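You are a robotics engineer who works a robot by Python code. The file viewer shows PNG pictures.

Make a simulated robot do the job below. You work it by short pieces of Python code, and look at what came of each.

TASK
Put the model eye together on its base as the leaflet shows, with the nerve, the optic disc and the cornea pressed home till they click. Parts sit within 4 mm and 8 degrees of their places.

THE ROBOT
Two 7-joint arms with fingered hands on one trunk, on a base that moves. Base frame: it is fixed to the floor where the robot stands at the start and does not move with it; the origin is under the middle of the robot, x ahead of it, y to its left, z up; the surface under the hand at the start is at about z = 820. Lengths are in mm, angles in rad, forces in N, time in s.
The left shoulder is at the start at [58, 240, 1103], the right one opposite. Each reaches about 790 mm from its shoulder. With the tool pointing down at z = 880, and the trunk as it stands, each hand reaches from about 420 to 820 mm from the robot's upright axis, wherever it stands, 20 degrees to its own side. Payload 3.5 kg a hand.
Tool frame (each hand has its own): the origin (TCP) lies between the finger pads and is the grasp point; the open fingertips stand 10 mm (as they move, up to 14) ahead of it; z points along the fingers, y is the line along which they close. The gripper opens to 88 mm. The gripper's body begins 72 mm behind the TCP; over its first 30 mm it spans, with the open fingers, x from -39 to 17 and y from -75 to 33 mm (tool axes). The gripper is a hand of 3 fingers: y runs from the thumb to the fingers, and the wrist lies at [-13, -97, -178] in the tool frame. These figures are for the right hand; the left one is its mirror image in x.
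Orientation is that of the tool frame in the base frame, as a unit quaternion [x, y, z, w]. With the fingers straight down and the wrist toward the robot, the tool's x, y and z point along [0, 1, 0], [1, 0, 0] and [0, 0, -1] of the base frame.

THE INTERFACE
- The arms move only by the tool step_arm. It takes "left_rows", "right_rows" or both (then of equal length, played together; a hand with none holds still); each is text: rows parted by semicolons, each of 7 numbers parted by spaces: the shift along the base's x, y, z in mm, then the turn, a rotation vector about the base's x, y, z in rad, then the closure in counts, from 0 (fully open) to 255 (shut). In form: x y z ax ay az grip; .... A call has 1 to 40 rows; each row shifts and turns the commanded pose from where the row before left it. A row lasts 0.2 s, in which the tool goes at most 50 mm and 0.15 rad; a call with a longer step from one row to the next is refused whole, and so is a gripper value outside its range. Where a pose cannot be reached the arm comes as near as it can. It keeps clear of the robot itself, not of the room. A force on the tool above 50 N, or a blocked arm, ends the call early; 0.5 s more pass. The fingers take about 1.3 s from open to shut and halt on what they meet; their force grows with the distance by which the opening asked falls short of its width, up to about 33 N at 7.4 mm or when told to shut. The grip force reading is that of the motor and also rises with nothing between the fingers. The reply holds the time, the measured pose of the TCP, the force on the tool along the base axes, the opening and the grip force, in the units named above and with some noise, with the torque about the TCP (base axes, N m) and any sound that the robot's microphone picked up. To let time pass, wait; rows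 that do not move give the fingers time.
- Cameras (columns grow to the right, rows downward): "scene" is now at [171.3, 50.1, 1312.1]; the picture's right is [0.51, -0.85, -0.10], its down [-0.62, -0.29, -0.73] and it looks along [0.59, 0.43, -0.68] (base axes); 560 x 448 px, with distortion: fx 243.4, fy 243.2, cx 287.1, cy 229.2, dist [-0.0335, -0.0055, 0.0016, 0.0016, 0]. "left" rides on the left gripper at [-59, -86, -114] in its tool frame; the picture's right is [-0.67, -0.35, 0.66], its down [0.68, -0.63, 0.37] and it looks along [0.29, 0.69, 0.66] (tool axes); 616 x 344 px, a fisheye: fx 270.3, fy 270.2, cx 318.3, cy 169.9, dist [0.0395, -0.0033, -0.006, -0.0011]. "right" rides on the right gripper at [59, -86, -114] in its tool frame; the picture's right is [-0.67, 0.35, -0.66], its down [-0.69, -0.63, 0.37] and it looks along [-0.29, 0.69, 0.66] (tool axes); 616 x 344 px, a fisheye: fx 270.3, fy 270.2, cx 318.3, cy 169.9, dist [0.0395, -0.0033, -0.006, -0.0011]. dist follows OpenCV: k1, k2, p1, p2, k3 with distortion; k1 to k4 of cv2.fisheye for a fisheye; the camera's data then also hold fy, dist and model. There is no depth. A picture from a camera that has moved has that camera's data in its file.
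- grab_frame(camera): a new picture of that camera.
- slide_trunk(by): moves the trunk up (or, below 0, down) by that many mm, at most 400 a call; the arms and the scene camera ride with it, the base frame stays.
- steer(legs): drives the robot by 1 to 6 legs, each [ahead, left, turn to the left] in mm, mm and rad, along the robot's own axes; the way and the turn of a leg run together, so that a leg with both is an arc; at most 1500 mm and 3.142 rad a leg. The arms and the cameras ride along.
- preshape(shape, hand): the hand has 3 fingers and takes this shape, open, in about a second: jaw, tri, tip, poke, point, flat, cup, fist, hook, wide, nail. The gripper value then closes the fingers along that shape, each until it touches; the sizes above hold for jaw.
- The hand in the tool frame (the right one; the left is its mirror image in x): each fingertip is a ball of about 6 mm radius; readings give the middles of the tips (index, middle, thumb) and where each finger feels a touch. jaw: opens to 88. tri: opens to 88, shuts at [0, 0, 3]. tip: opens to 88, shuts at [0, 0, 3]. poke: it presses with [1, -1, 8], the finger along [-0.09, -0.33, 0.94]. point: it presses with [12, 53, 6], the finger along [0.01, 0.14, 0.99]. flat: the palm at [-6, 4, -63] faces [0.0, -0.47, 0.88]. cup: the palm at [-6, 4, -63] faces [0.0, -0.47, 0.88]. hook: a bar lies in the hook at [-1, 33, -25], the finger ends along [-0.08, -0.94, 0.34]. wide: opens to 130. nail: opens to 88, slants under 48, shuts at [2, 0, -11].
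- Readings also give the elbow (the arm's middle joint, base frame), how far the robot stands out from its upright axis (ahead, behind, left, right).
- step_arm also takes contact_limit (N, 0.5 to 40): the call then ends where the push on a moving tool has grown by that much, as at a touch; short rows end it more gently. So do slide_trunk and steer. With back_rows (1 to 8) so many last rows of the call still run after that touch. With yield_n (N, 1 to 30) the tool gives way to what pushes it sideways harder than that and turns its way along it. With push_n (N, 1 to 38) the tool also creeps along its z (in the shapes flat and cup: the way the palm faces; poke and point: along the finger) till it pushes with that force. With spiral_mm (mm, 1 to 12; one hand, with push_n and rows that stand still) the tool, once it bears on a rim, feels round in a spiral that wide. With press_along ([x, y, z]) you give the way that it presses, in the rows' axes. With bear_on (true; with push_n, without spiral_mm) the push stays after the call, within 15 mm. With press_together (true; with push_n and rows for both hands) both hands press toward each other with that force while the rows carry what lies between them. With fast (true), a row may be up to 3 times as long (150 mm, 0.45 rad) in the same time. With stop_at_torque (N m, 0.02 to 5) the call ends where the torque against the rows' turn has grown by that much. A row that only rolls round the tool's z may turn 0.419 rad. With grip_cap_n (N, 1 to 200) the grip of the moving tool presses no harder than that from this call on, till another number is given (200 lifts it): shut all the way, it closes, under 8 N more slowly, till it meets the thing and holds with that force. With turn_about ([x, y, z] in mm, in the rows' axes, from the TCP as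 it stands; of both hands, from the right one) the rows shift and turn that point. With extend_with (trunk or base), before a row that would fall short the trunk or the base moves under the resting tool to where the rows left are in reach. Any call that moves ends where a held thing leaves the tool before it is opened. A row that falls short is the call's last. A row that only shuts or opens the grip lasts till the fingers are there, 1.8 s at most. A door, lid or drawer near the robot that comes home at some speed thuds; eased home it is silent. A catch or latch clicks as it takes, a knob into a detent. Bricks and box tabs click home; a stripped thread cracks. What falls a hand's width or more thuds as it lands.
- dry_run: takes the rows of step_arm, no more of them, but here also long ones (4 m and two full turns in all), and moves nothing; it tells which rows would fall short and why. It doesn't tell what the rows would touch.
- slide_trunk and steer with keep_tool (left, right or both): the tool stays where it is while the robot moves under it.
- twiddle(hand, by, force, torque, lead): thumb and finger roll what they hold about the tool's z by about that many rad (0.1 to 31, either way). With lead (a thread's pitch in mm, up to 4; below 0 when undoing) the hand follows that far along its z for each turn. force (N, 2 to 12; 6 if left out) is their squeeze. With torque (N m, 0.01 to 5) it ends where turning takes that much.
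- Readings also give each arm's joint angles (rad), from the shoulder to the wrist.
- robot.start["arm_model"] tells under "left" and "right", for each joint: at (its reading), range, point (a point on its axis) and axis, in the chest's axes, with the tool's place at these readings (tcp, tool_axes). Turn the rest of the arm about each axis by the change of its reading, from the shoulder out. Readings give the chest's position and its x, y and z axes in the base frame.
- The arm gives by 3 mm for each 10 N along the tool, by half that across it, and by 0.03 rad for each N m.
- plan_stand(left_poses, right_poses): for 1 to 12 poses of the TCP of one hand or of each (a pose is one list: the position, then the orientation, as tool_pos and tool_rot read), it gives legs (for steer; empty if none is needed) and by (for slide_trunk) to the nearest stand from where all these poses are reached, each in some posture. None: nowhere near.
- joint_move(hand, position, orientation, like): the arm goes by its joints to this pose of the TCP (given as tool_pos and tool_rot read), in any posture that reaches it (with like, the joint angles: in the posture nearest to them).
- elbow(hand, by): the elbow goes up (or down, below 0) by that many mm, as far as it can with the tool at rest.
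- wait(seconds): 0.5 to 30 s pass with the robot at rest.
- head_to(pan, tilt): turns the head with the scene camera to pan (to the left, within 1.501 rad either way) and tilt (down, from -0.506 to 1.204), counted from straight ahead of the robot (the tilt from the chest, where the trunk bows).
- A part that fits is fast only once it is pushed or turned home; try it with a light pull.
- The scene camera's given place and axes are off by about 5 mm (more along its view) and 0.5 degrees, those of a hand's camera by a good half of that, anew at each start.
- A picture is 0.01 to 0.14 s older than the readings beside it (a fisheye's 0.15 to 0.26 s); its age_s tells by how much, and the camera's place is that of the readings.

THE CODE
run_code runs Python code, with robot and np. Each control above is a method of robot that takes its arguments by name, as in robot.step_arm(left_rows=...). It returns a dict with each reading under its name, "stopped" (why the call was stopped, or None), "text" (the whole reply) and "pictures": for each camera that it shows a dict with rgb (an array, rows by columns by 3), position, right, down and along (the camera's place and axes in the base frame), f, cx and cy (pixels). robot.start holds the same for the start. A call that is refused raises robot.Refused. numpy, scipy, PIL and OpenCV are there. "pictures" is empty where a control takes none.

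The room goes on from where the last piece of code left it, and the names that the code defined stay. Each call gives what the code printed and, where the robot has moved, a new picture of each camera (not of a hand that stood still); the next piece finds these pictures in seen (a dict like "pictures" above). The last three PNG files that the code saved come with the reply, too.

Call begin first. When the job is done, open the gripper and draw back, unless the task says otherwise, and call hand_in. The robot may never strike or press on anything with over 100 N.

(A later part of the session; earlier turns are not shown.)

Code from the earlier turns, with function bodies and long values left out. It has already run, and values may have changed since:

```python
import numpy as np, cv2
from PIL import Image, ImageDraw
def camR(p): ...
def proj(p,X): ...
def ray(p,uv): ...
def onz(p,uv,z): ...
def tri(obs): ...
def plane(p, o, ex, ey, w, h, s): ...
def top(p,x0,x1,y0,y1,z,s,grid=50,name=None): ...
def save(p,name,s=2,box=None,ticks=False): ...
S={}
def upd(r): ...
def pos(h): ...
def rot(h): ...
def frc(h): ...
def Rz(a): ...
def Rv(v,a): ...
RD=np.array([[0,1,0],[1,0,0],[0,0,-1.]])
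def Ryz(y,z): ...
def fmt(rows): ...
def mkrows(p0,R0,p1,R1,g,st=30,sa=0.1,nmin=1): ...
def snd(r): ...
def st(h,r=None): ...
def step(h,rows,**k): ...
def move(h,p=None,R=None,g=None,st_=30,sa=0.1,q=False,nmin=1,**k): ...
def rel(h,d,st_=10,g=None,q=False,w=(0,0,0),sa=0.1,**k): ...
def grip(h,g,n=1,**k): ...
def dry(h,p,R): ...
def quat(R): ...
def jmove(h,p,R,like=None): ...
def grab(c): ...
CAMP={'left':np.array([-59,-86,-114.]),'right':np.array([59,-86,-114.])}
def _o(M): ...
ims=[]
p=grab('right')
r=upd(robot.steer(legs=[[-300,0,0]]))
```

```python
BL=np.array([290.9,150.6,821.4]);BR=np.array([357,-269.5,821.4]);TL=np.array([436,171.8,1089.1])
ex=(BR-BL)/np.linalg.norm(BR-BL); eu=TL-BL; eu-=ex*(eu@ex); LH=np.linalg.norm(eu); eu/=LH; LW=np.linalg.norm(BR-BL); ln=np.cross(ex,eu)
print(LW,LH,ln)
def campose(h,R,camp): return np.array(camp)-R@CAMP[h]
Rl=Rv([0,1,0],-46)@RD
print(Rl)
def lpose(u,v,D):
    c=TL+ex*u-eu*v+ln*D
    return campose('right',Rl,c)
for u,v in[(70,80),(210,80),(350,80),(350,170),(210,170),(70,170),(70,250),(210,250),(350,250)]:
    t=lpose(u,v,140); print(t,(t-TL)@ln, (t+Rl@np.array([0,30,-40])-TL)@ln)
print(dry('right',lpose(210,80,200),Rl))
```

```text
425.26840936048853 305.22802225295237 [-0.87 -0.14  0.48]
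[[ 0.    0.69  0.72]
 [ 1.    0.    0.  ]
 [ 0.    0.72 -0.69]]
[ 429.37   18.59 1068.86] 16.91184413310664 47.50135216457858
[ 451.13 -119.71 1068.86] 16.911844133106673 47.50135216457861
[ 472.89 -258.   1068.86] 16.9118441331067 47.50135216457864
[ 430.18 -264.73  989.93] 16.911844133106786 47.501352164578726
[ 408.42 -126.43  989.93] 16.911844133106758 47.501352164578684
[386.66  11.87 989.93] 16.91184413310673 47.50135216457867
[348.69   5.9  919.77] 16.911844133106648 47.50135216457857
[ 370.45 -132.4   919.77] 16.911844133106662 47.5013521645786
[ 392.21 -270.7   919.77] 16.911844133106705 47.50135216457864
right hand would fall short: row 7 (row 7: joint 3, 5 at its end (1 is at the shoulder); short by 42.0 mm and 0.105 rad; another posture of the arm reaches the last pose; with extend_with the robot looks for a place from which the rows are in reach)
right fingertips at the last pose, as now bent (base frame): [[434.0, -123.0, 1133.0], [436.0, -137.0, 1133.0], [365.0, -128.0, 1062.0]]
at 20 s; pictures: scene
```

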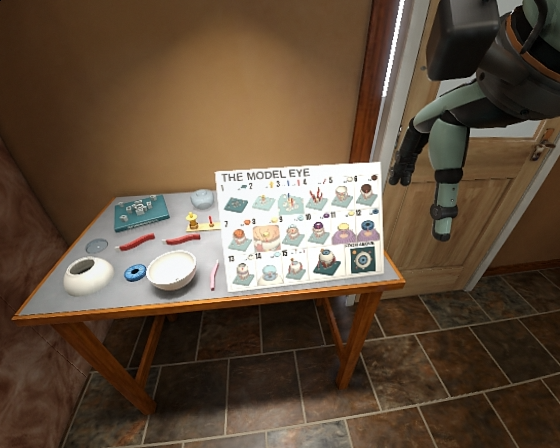

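```python
lib3=r'''
from scipy.optimize import least_squares
AM=robot.start['arm_model']
def _rv(a,t):
    K=np.array([[0,-a[2],a[1]],[a[2],0,-a[0]],[-a[1],a[0],0]]); return np.eye(3)+np.sin(t)*K+(1-np.cos(t))*K@K
_A={h:(np.array(AM[h]['at']),np.array(AM[h]['point'],float),np.array([np.array(a)/np.linalg.norm(a) for a in AM[h]['axis']]),np.array(AM[h]['tcp'],float),_o(np.array(AM[h]['tool_axes']).T),np.array(AM[h]['range'])) for h in('left','right')}
def fkc(h,q):
    at,pt,ax,tcp,TR,rg=_A[h]; R=np.eye(3); t=np.zeros(3); pts=[];axs=[]
    for i in range(7):
        pts.append(R@pt[i]+t); axs.append(R@ax[i])
        Ri=_rv(ax[i],q[i]-at[i]); t=t+R@(pt[i]-Ri@pt[i]); R=R@Ri
    return R@tcp+t,R@TR,np.array(pts),np.array(axs)
def chest(): return np.array(S['chest position'],float),_o(np.array(S['chest axes']).T)
def chest_at(x,y,hd,z,bow=0.19):
    R=Rz(np.degrees(hd))@Rv([0,1,0],np.degrees(bow)); return np.array([x,y,z])+Rz(np.degrees(hd))@np.array([27.,1,0]),R
def fk(h,q,ch=None):
    cp,cR=ch or chest(); p,R,pts,axs=fkc(h,q); return cR@p+cp,cR@R,pts@cR.T+cp
def ik1(h,p,R,q0,ch=None,it=60,mg=0.05):
    cp,cR=ch or chest(); pc=cR.T@(np.array(p)-cp); Rc=cR.T@R; q=np.array(q0,float); rg=_A[h][5]
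    for k in range(it):
        a,B,pts,axs=fkc(h,q)
        E=Rc@B.T; w=cv2.Rodrigues(E)[0].ravel()
        e=np.r_[(pc-a)/200,w]
        if np.linalg.norm(e)<2e-3: break
        J=np.vstack([np.cross(axs,a-pts).T/200,axs.T])
        act=np.ones(7)
        for _ in range(2):
            Ja=J*act; dq=Ja.T@np.linalg.solve(Ja@Ja.T+0.005*np.eye(6),e)
            hit=((q<=rg[:,0]+mg+1e-6)&(dq<0))|((q>=rg[:,1]-mg-1e-6)&(dq>0))
            if not hit.any(): break
            act[hit]=0
        m=np.abs(dq).max(); dq*=min(1,0.5/max(m,1e-9)); q=np.clip(q+dq,rg[:,0]+mg,rg[:,1]-mg)
    return q,np.linalg.norm(e)
def iks(h,p,R,ch=None,n=30,seed=0):
    rg=_A[h][5]; rs=np.random.RandomState(seed); out=[]
    for i in range(n):
        q,e=ik1(h,p,R,rg[:,0]+rs.rand(7)*(rg[:,1]-rg[:,0]),ch)
        if e<0.005: out.append((float(np.minimum(q-rg[:,0],rg[:,1]-q).min()),q,fk(h,q,ch)[2][3]))
    out.sort(key=lambda x:-x[0]); return out
def jq(h): return np.array(S[h+'_joint angles'])
'''
open('lib3.py','w').write(lib3); exec(lib3)
print(fk('right',jq('right'))[0],pos('right'),fk('right',jq('right'))[2][3],S['right_elbow'])
for m,q,e in iks('right',lpose(210,170,200),Rl)[:10]: print(round(m,2),q,e)
```

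```text
[ 100.04 -123.21 1201.8 ] [ 103.8 -121.3 1199.8] [ -51.98 -410.02 1314.43] [-50.2, -409.3, 1318.3]
0.59 [ 1.3   0.94 -1.04  1.93  0.41 -1.46  1.88] [  36.06 -405.71 1058.73]
0.58 [ 1.81  1.03 -1.71  1.93  0.5  -1.44  2.35] [  45.81 -388.4  1178.39]
0.45 [ 0.8   0.05 -0.06  1.9   0.09 -1.26  0.63] [ -27.02 -219.96  867.55]
0.35 [ 0.8  -0.05  0.02  1.9   0.06 -1.23  0.5 ] [ -33.55 -192.86  866.17]
0.32 [ 0.8  -0.08  0.04  1.9   0.06 -1.21  0.46] [ -35.71 -183.81  866.45]
0.27 [ 0.91  0.5  -0.42  1.91  2.58  1.39 -2.73] [   5.19 -333.28  918.82]
0.21 [ 0.81 -0.19  0.13  1.9   0.03 -1.17  0.31] [ -42.75 -153.75  870.12]
0.19 [ 1.14  0.84 -0.82  1.92  2.67  1.45 -2.3 ] [  28.61 -394.96 1011.35]
0.16 [ 0.87  0.41 -0.34  1.9   2.56  1.37 -2.84] [  -1.72 -311.52  901.83]
0.14 [ 0.86  0.38 -0.32  1.9   2.56  1.36 -2.86] [  -3.25 -306.27  898.44]
at 20 s; pictures: none, as the robot has not moved
```

```python
upd(robot.preshape(shape='fist',hand='right'))
jmove('right',[250,-150,1140],Rl,like=[1.3,0.94,-1.04,1.93,0.41,-1.46,1.88])
LP=[]
def lshot(u,v,D=160):
    move('right',lpose(u,v,D),Rl,q=True)
    robot.wait(seconds=0.5)
    p=grab('right'); LP.append((u,v,p)); return p
move('right',lpose(210,150,260),Rl)
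p=lshot(210,150,260)
Image.fromarray(plane(p,TL,ex,-eu,LW,LH,3)).save('a.png')
```

```text
right p=[ 250.4 -150.7 1139.6] F=[0.2 0.1 0.4] T=[ 0.01  0.02 -0.02] open=0.0 ff=0.0
[1.496, 1.187, -0.901, 2.344, 0.965, -1.855, 1.998] [8.0, -444.6, 1150.1]
err 2.4mm 0.1deg right p=[ 311.7 -140.4 1064.7] F=[0.7 1.4 0.1] T=[ 0.03  0.   -0.03] open=0.0 ff=0.1
at 28 s; pictures: scene, right, a.png
```

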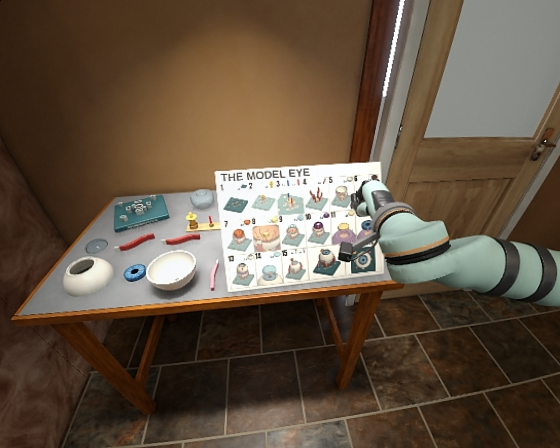

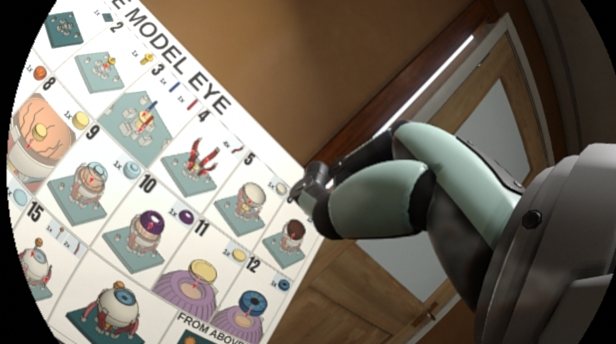

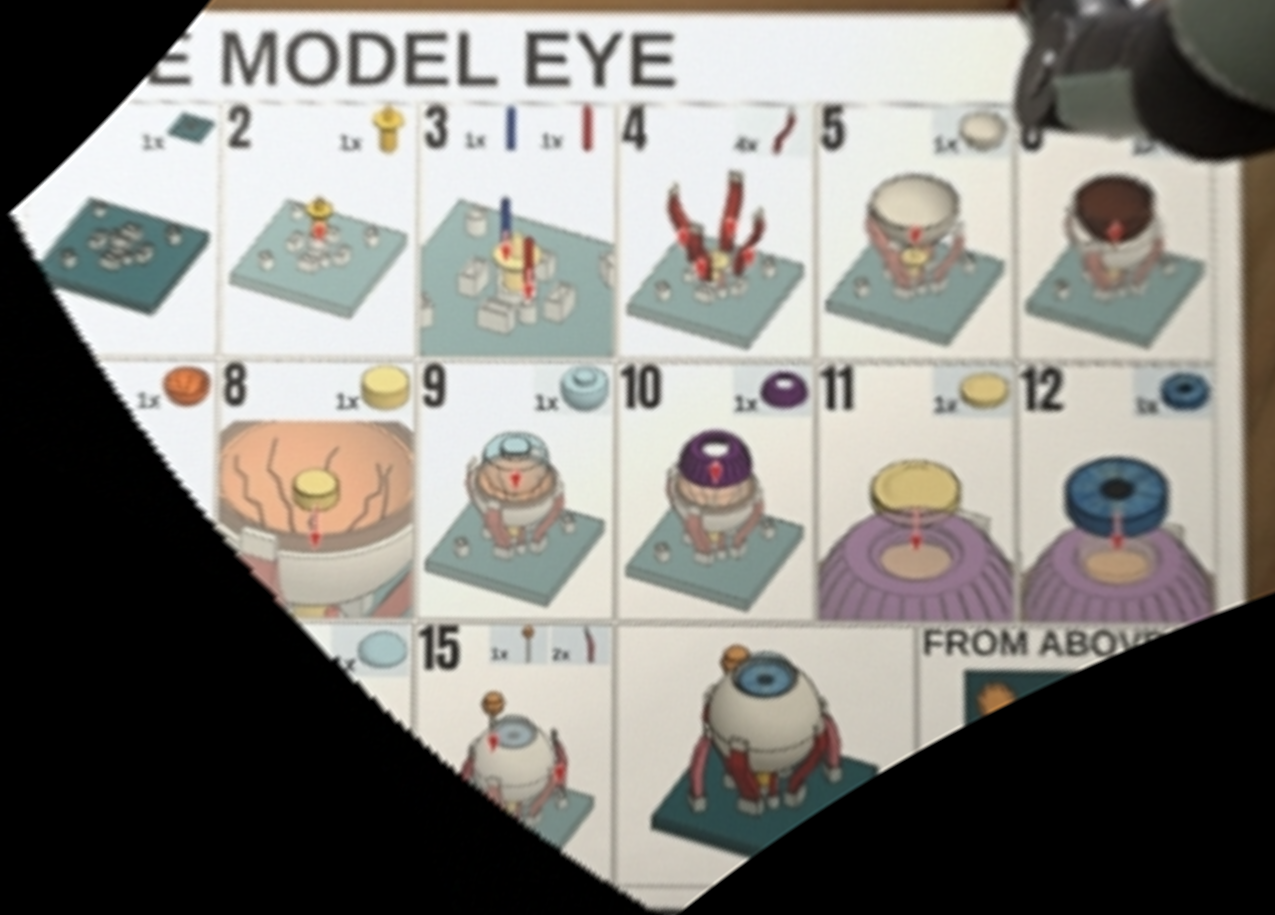

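```python
def panel(p,u0,u1,v0,v1,s=7): return plane(p,TL+ex*u0-eu*v0,ex,-eu,u1-u0,v1-v0,s)
out=[]
for u in(75,207,340):
    p=lshot(u,80,152); out.append(panel(p,u-70,u+70,30,125,9))
for o,n in zip(out,'abc'): Image.fromarray(o).save(n+'.png')
```

```text
at 34 s; pictures: scene, right, a.png, b.png, c.png
```

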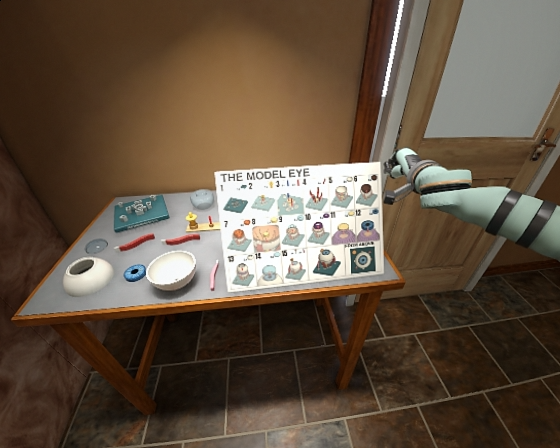

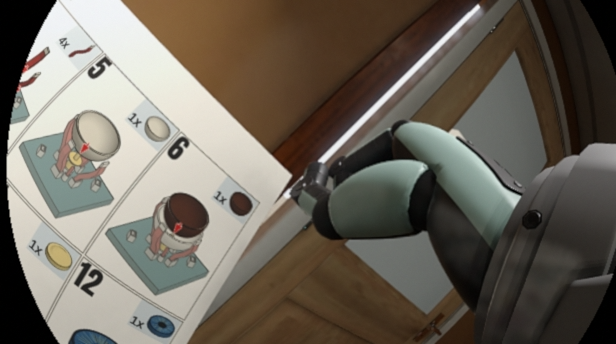

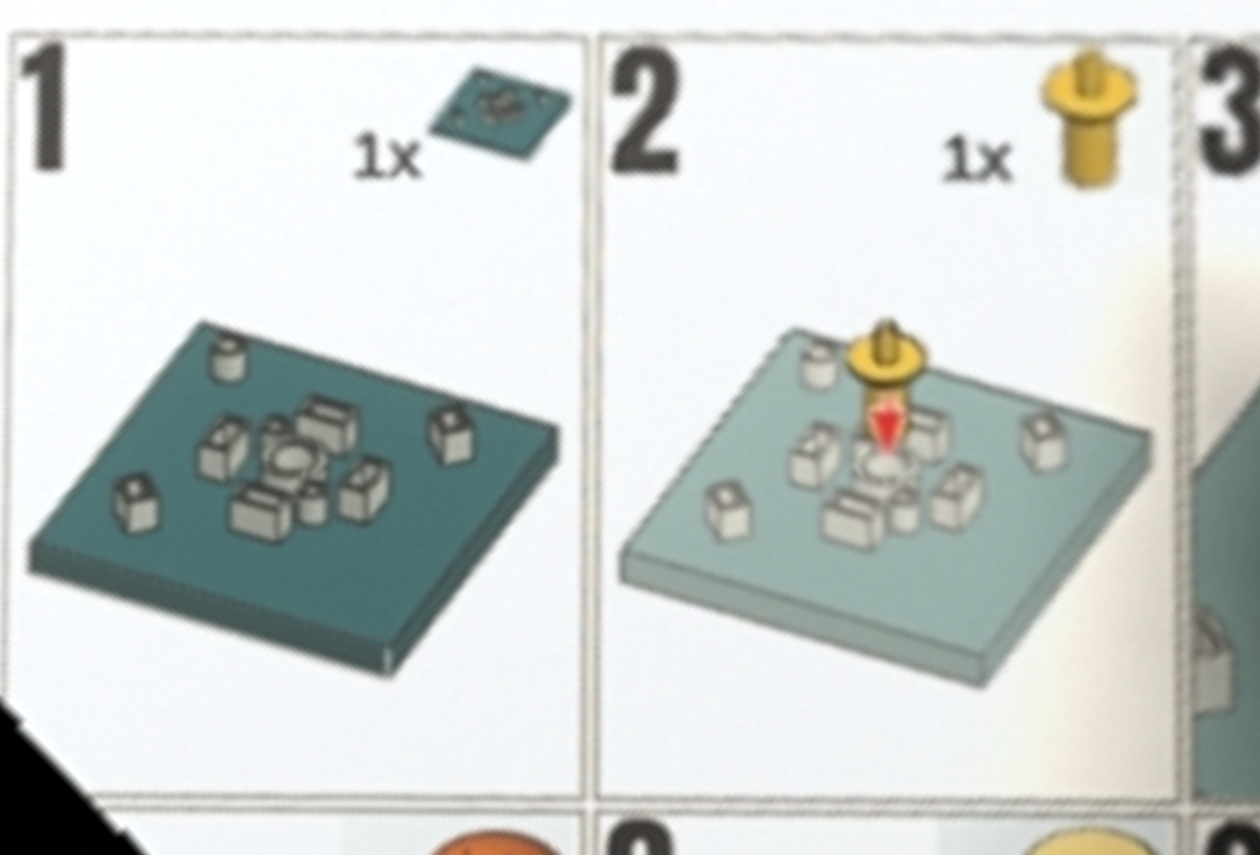

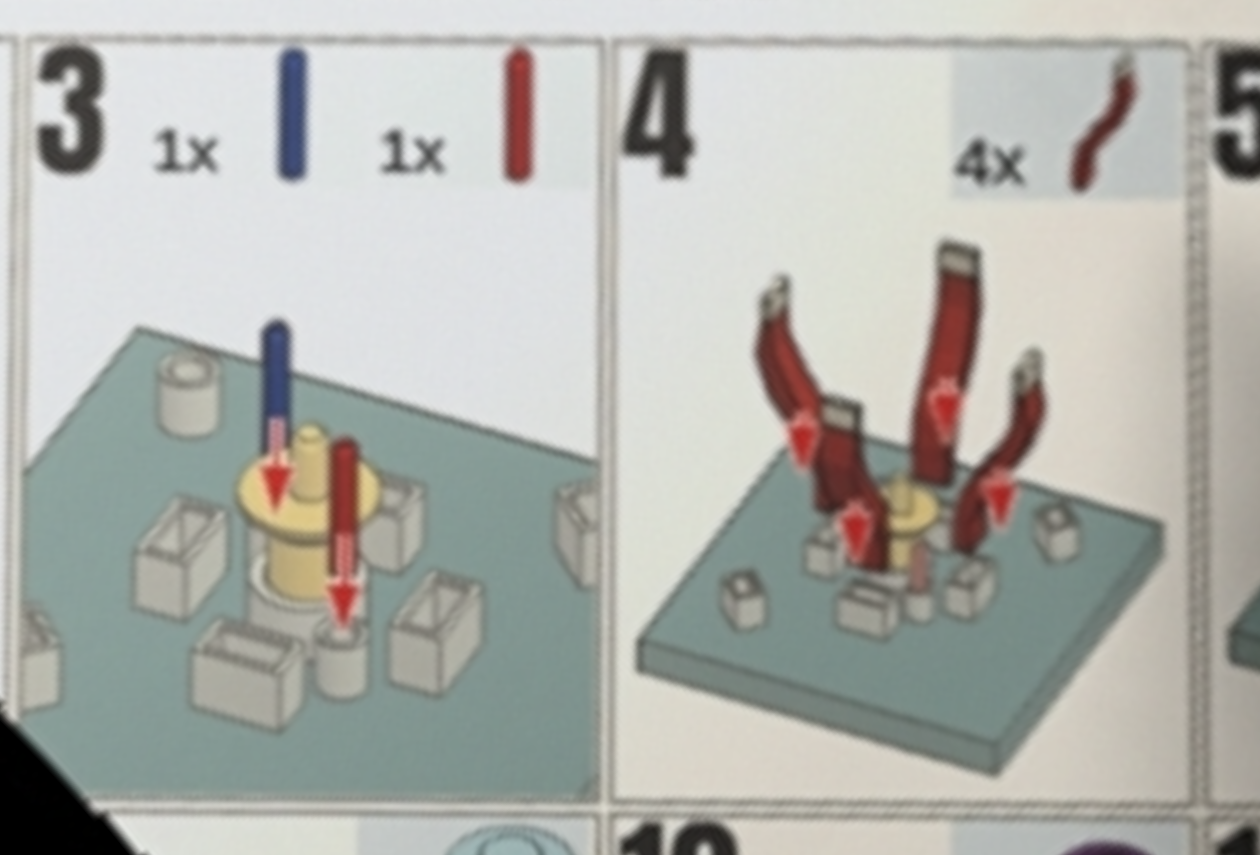

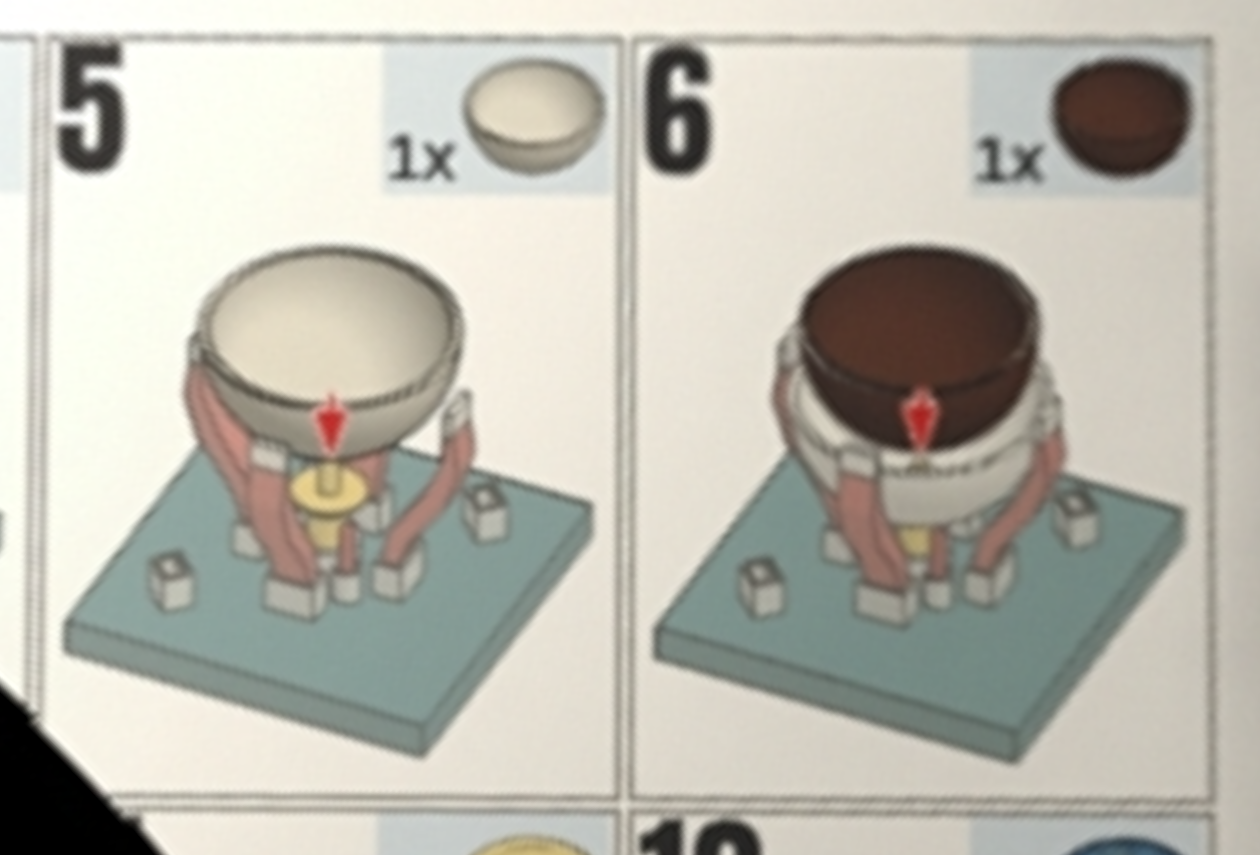

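```python
out=[]
for u in(340,207,75):
    p=lshot(u,168,152); out.append(panel(p,u-70,u+70,116,211,9))
for o,n in zip(out[::-1],'abc'): Image.fromarray(o).save(n+'.png')
```

```text
err 4.2mm 0.3deg right p=[ 400.7 -121.4  997.1] F=[ 0.2  0.4 -0.9] T=[-0.01 -0.02 -0.03] open=0.0 ff=0.0
at 41 s; pictures: scene, right, a.png, b.png, c.png
```

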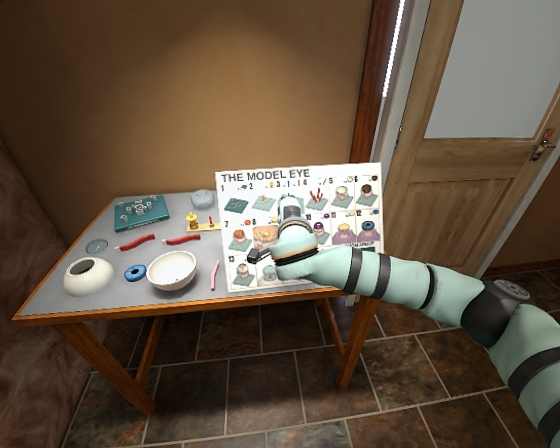

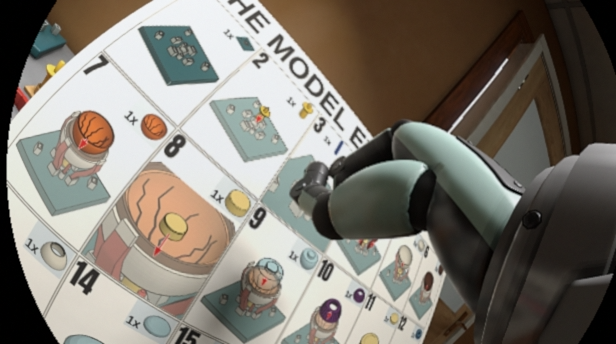

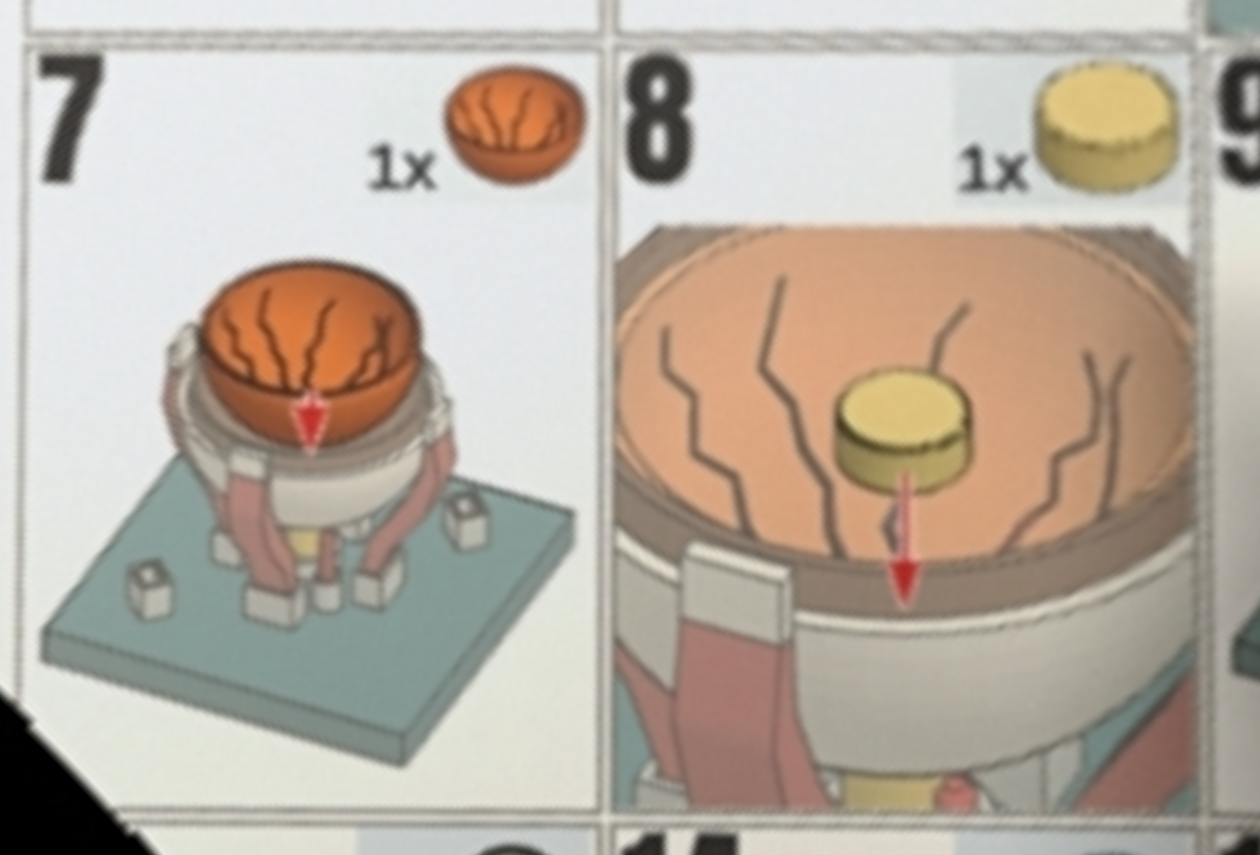

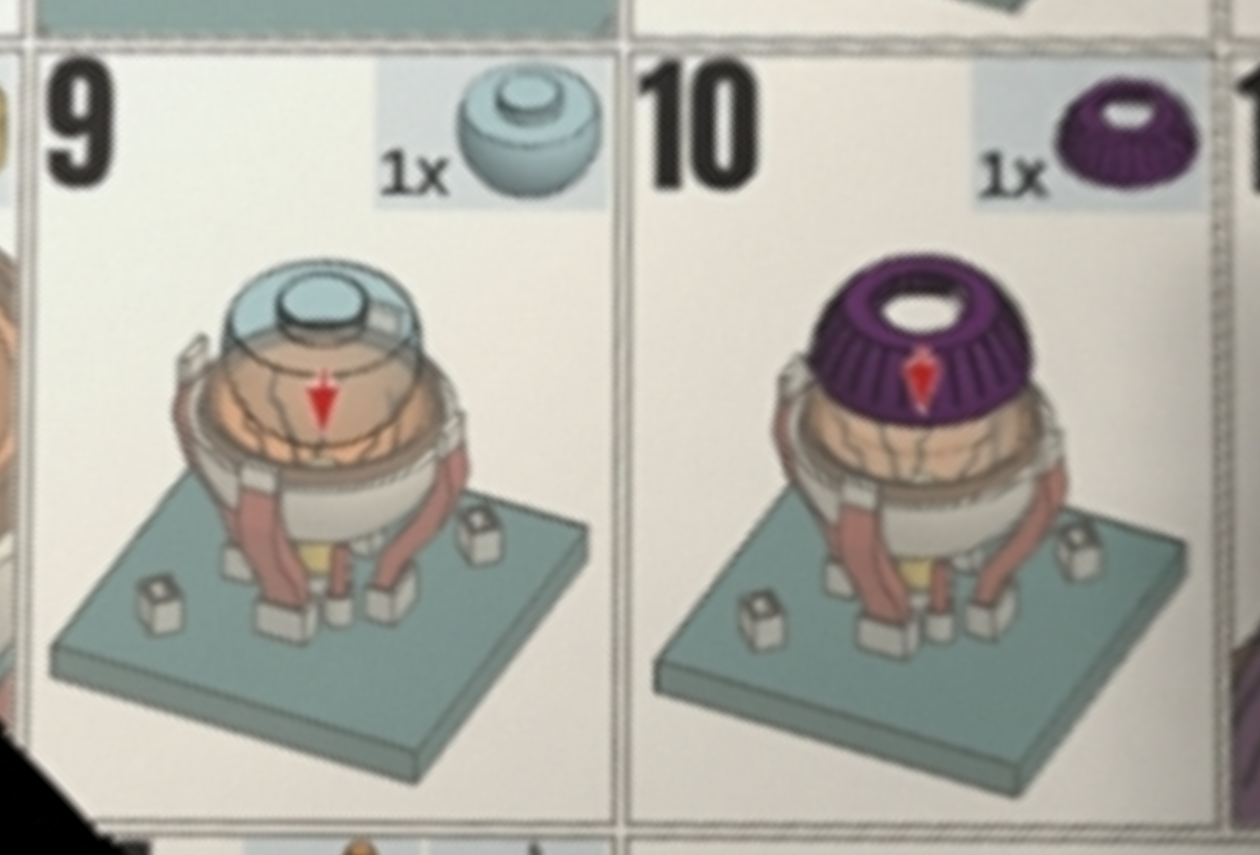

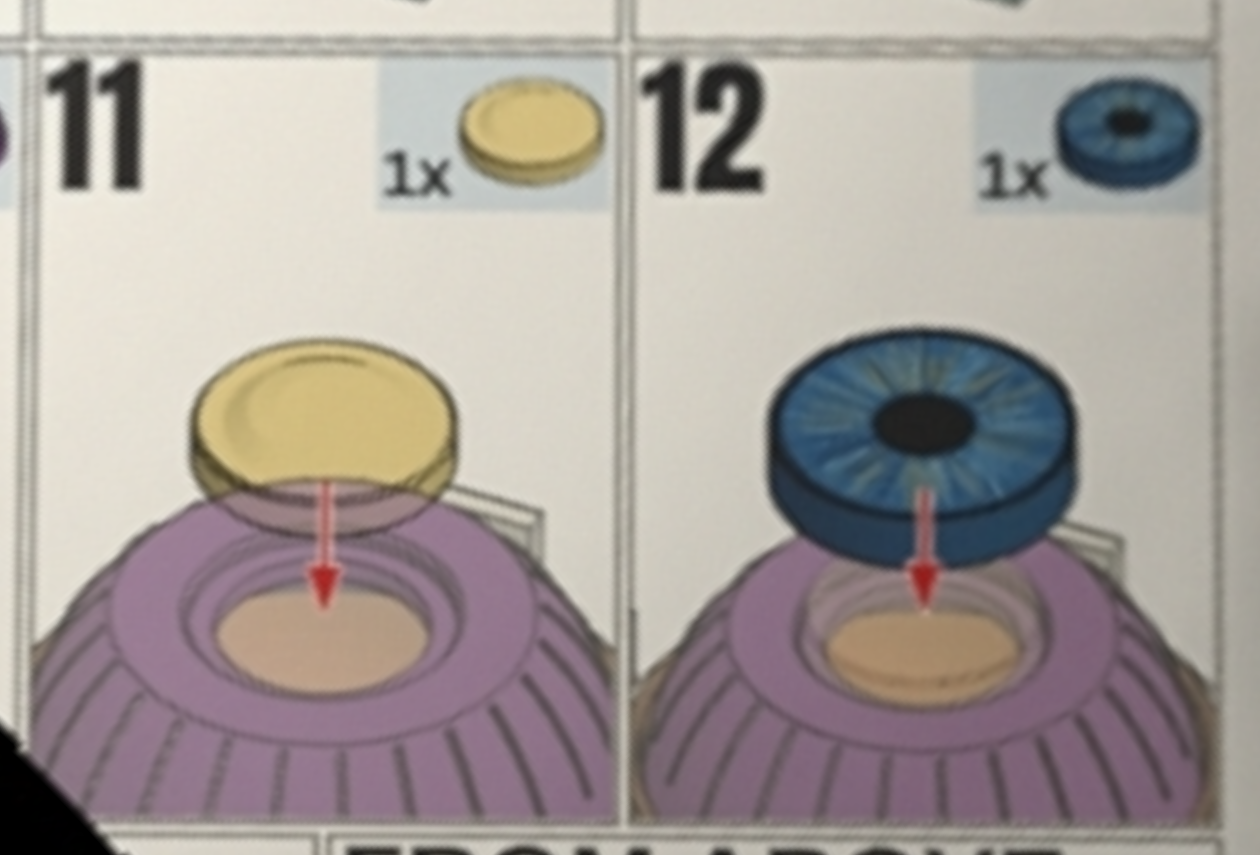

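```python
out=[]
for u,a,b in((75,5,145),(215,135,310),(355,300,420)):
    p=lshot(u,250,152); out.append(panel(p,a,b,203,300,8))
for o,n in zip(out,'abc'): Image.fromarray(o).save(n+'.png')
```

```text
err 4.3mm 0.2deg right p=[ 357.6 -141.8  925.4] F=[-0.2 -0.6 -1.1] T=[0.02 0.01 0.02] open=0.0 ff=0.1
err 5.1mm 0.4deg right p=[ 387.4 -276.7  923.9] F=[-0.5 -0.1  0.3] T=[ 0.02 -0.01  0.04] open=0.0 ff=0.0
at 46 s; pictures: scene, right, a.png, b.png, c.png
```

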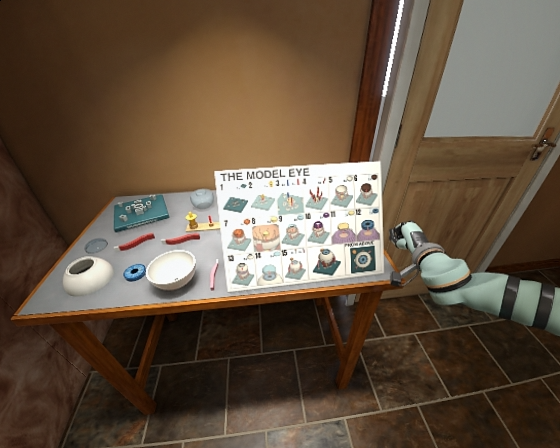

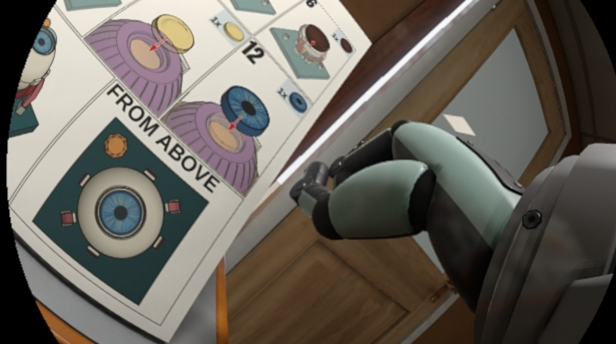

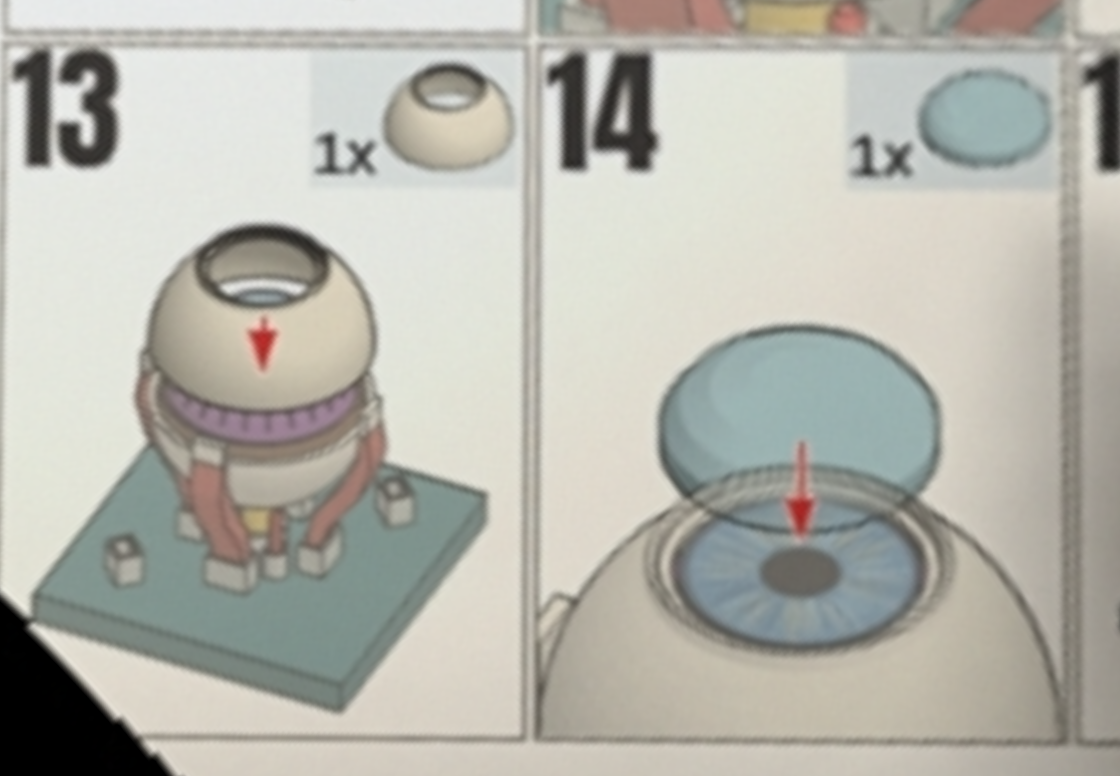

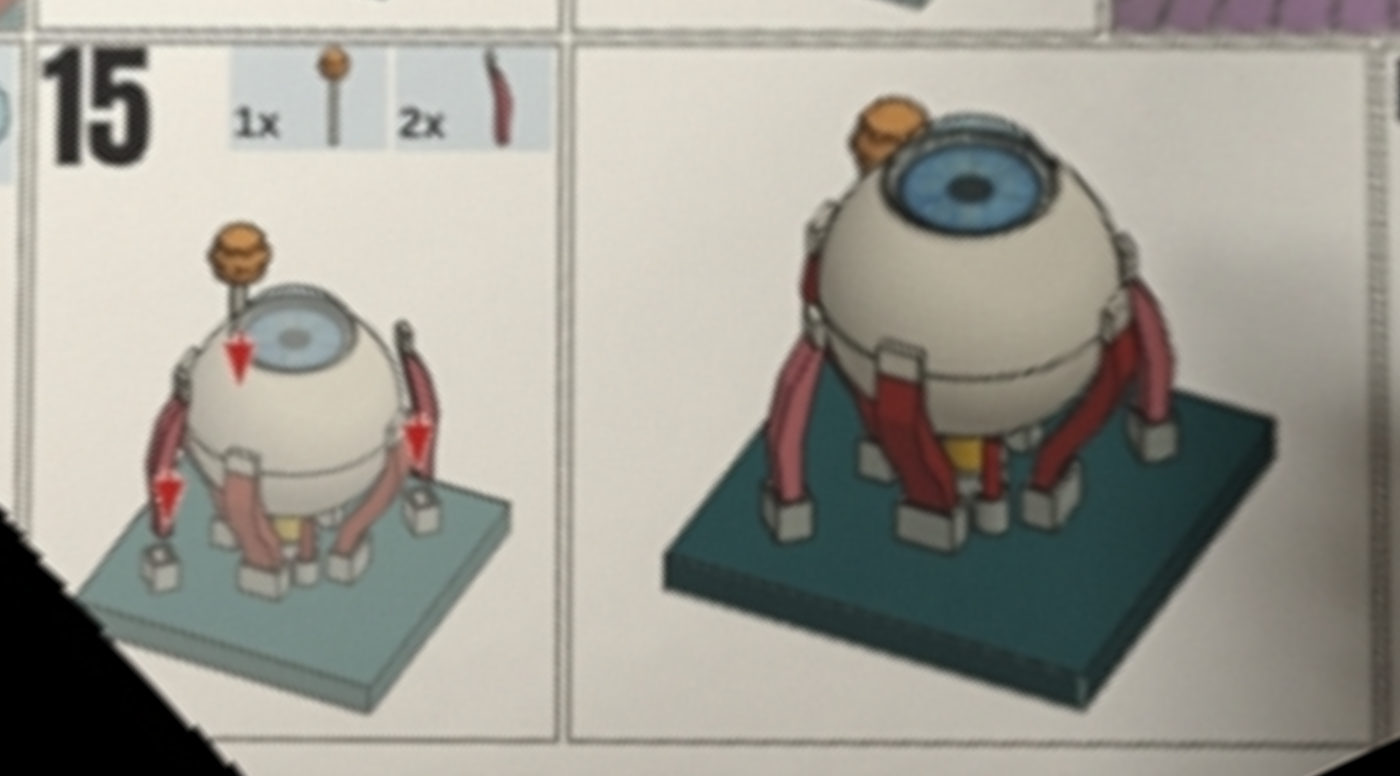

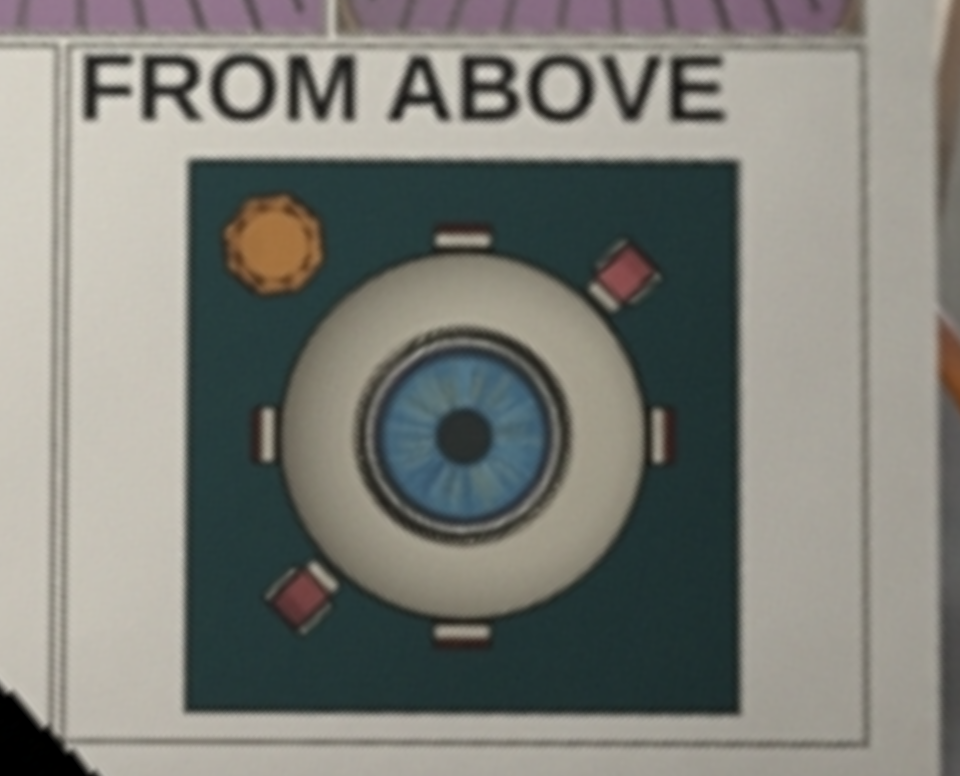

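```python
def settle(t=0.5):
    return upd(robot.wait(seconds=t))
def drive(x,y,hd,via=None,**k):
    # straight legs in the base frame, turn last
    for it in range(1):
        X,Y,H=S['robot x, y, heading']; d=np.array([x-X,y-Y]); c,s=np.cos(H),np.sin(H)
        legs=[]
        if np.linalg.norm(d)>3: legs.append([float(c*d[0]+s*d[1]),float(-s*d[0]+c*d[1]),0])
        if abs(hd-H)>0.01: legs.append([0,0,float(hd-H)])
        if legs: r=upd(robot.steer(legs=legs,**k)); print('drive',S['robot x, y, heading'],r['stopped'],snd(r))
settle()
move('right',[270,-300,1050],Rl)
Rm=Rv([0,1,0],-25)@RD
move('right',[200,-260,1130],Rm)
print(jq('right'),S['right_elbow'])
drive(-300,500,0.157)
print(S['stands out'],pos('left'),pos('right'))
upd(robot.head_to(pan=0,tilt=0.6));
```

```text
err 2.5mm 0.4deg right p=[ 267.8 -299.3 1049. ] F=[-0.1  0.1  0.2] T=[0.02 0.01 0.01] open=0.0 ff=0.1
err 4.0mm 0.2deg right p=[ 202.1 -260.2 1133.4] F=[ 0.1  0.3 -0.4] T=[-0.01  0.01 -0.03] open=0.0 ff=0.1
[ 1.66  1.73 -0.98  2.35  1.48 -1.41  1.63] [-120.3, -509.9, 1210.4]
drive [-295.8, 122.4, 0.012] stopped in leg 1: the robot was blocked (no touch is felt); the commanded pose is now the measured one []
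[513.0, 230.0, 605.0, 577.0] [  38.   573.5 1150.4] [ 200.8 -134.9 1132.5]
at 53 s; hardest press of base, trunk or arm so far: 61 N; pictures: scene, right, left
```

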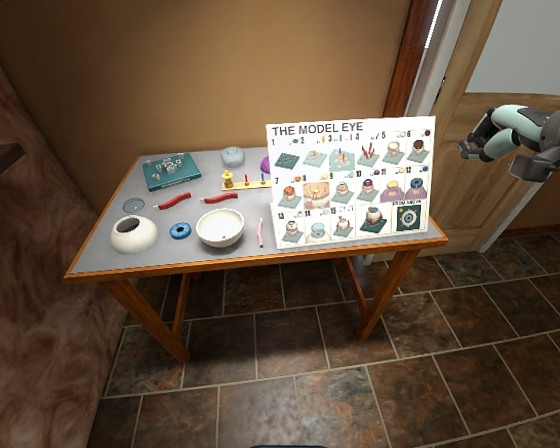

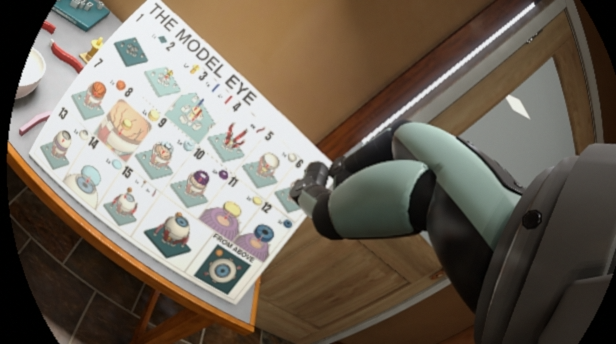

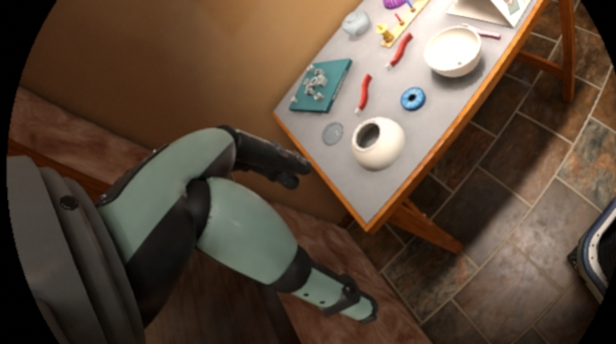

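```python
print(S['left_elbow'],S['stands out'],S['robot x, y, heading'])
upd(robot.head_to(pan=1.2,tilt=0.45)); W1=grab('scene')
r=upd(robot.steer(legs=[[0,-150,0]])); print(r['stopped'],S['robot x, y, heading'])
W2=grab('scene')
save(W1,'a.png',2,ticks=True); save(W2,'b.png',2,ticks=True);
```

```text
[-261.9, 661.7, 1140.2] [513.0, 230.0, 605.0, 576.0] [-295.8, 122.4, 0.012]
None [-295.7, -26.6, 0.003]
at 57 s; hardest press of base, trunk or arm so far: 61 N; pictures: scene, right, left, a.png, b.png
```

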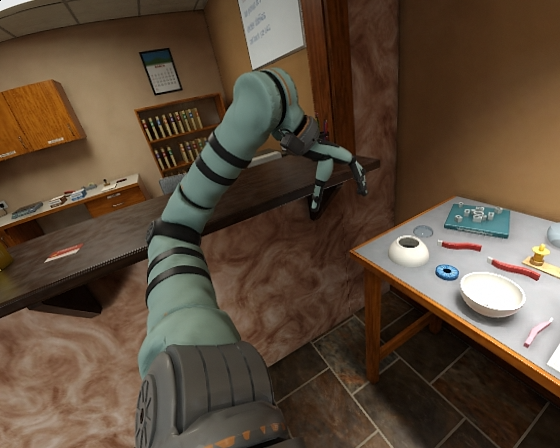

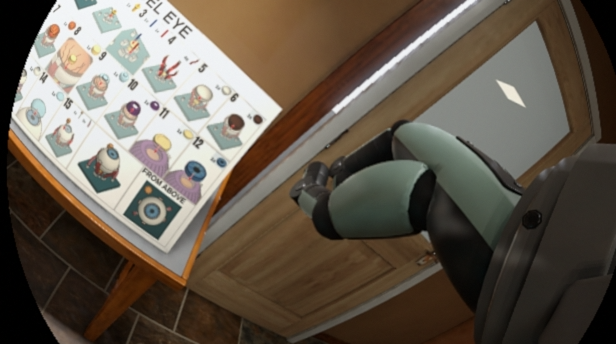

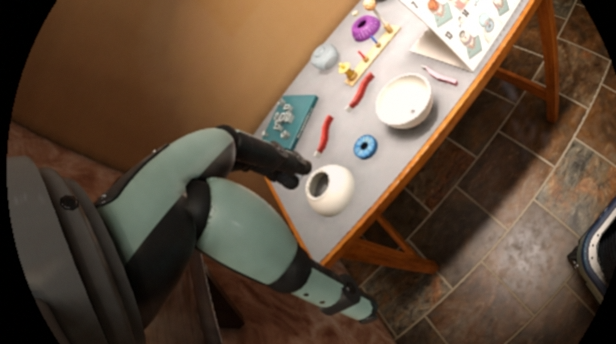

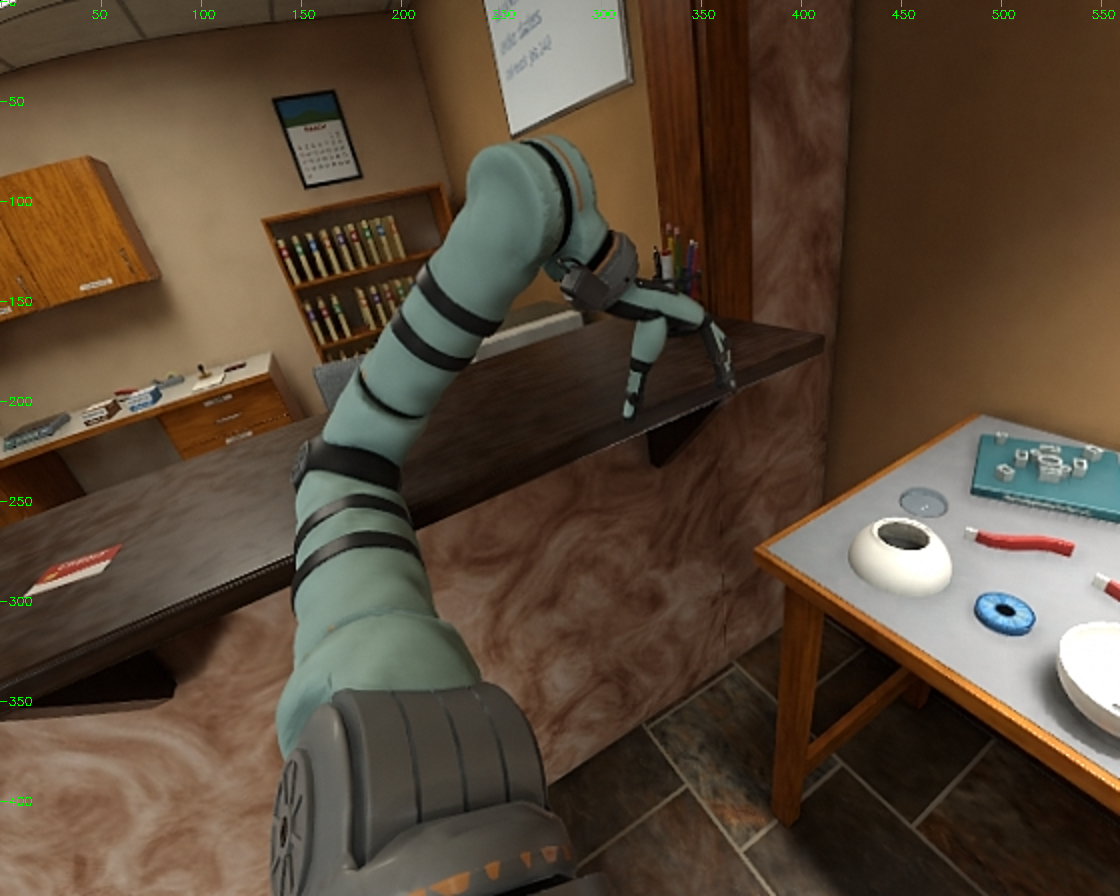

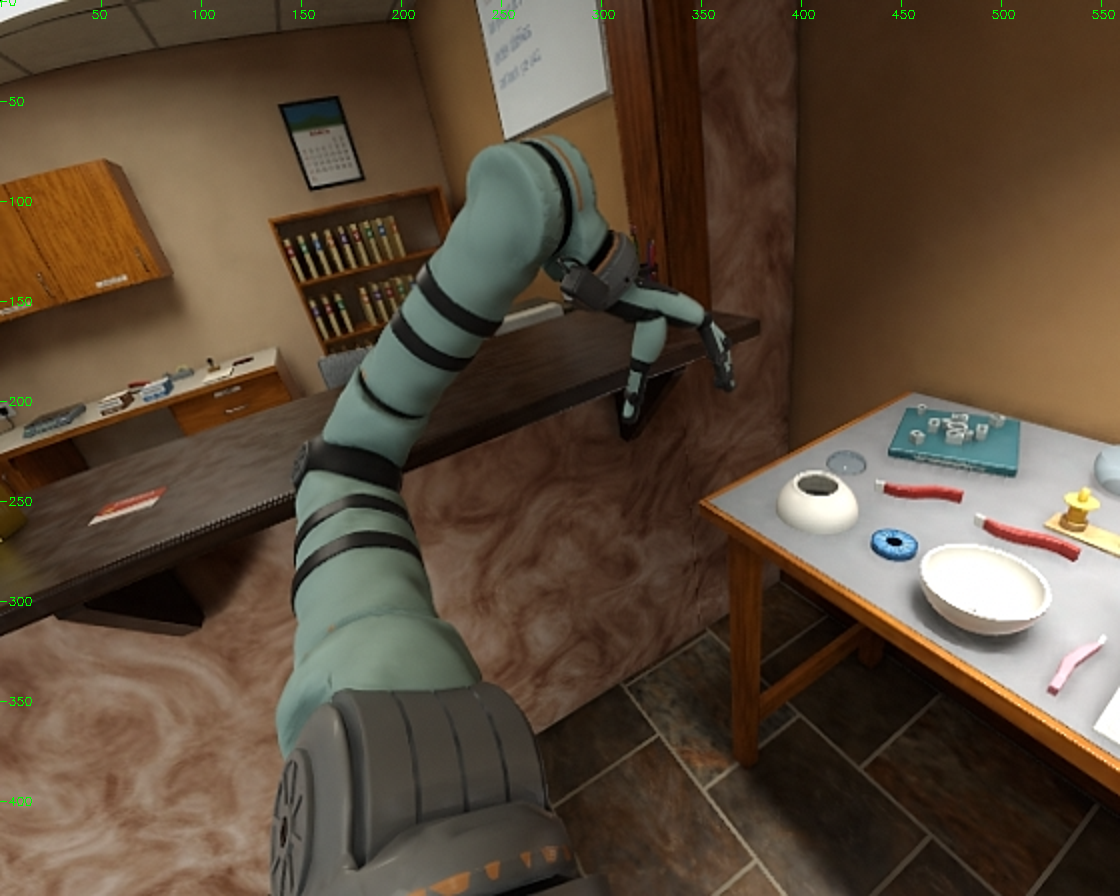

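```python
def px(u,v,s=2,o=(0,0)): return ((u+.5)/s-.5+o[0],(v+.5)/s-.5+o[1])
print('ledge corner',tri([(W1,px(824,335)),(W2,px(760,320))]))
print('card',tri([(W1,px(122,546)),(W2,px(165,489))]))
print('bracket foot',tri([(W1,px(655,465)),(W2,px(625,440))]))
print('bracket2 foot',tri([(W1,px(175,698)),(W2,px(203,627))]))
print('table corner',tri([(W1,px(755,548)),(W2,px(700,501))]),tri([(W1,px(977,415)),(W2,px(914,393))]))
for z in(1060,1080,1100):
    print(z,[onz(W2,px(*q),z) for q in[(760,320),(420,458),(290,493),(0,610)]],[onz(W1,px(*q),z) for q in[(824,335),(420,505),(0,680)]])
print('wall foot',[onz(W2,px(*q),0) for q in[(540,732),(625,686),(710,630),(778,582)]])
```

```text
ledge corner (array([ 415.06,  770.32, 1069.71]), array([1., 1.]))
card (array([-570.61,  841.88, 1067.9 ]), array([0.4, 0.4]))
bracket foot (array([ 230.52, 1021.46,  783.57]), array([1., 1.]))
bracket2 foot (array([-653.86,  853.21,  810.45]), array([0.3, 0.3]))
table corner (array([207.41, 671.98, 818.05]), array([0.1, 0.1])) (array([855.32, 775.27, 787.59]), array([1.1, 1.1]))
1060 [array([ 434.04,  793.71, 1060.  ]), array([-205.73,  677.25, 1060.  ]), array([-375.48,  701.63, 1060.  ]), array([-698.95,  652.62, 1060.  ])] [array([ 438.83,  792.65, 1060.  ]), array([-215.22,  704.49, 1060.  ]), array([-617.71,  660.2 , 1060.  ])]
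1080 [array([ 390.23,  740.75, 1080.  ]), array([-203.03,  632.75, 1080.  ]), array([-360.44,  655.36, 1080.  ]), array([-660.4 ,  609.91, 1080.  ])] [array([ 394.65,  750.49, 1080.  ]), array([-211.83,  668.74, 1080.  ]), array([-585.05,  627.67, 1080.  ])]
1100 [array([ 346.42,  687.79, 1100.  ]), array([-200.33,  588.25, 1100.  ]), array([-345.4 ,  609.09, 1100.  ]), array([-621.84,  567.21, 1100.  ])] [array([ 350.47,  708.32, 1100.  ]), array([-208.45,  632.99, 1100.  ]), array([-552.4 ,  595.14, 1100.  ])]
wall foot [array([-190.79,  951.35,   -0.  ]), array([ 91.7 , 967.09,   0.  ]), array([ 428.45, 1015.49,    0.  ]), array([ 749.93, 1070.42,    0.  ])]
at 57 s; hardest press of base, trunk or arm so far: 61 N; pictures: none, as the robot has not moved
```

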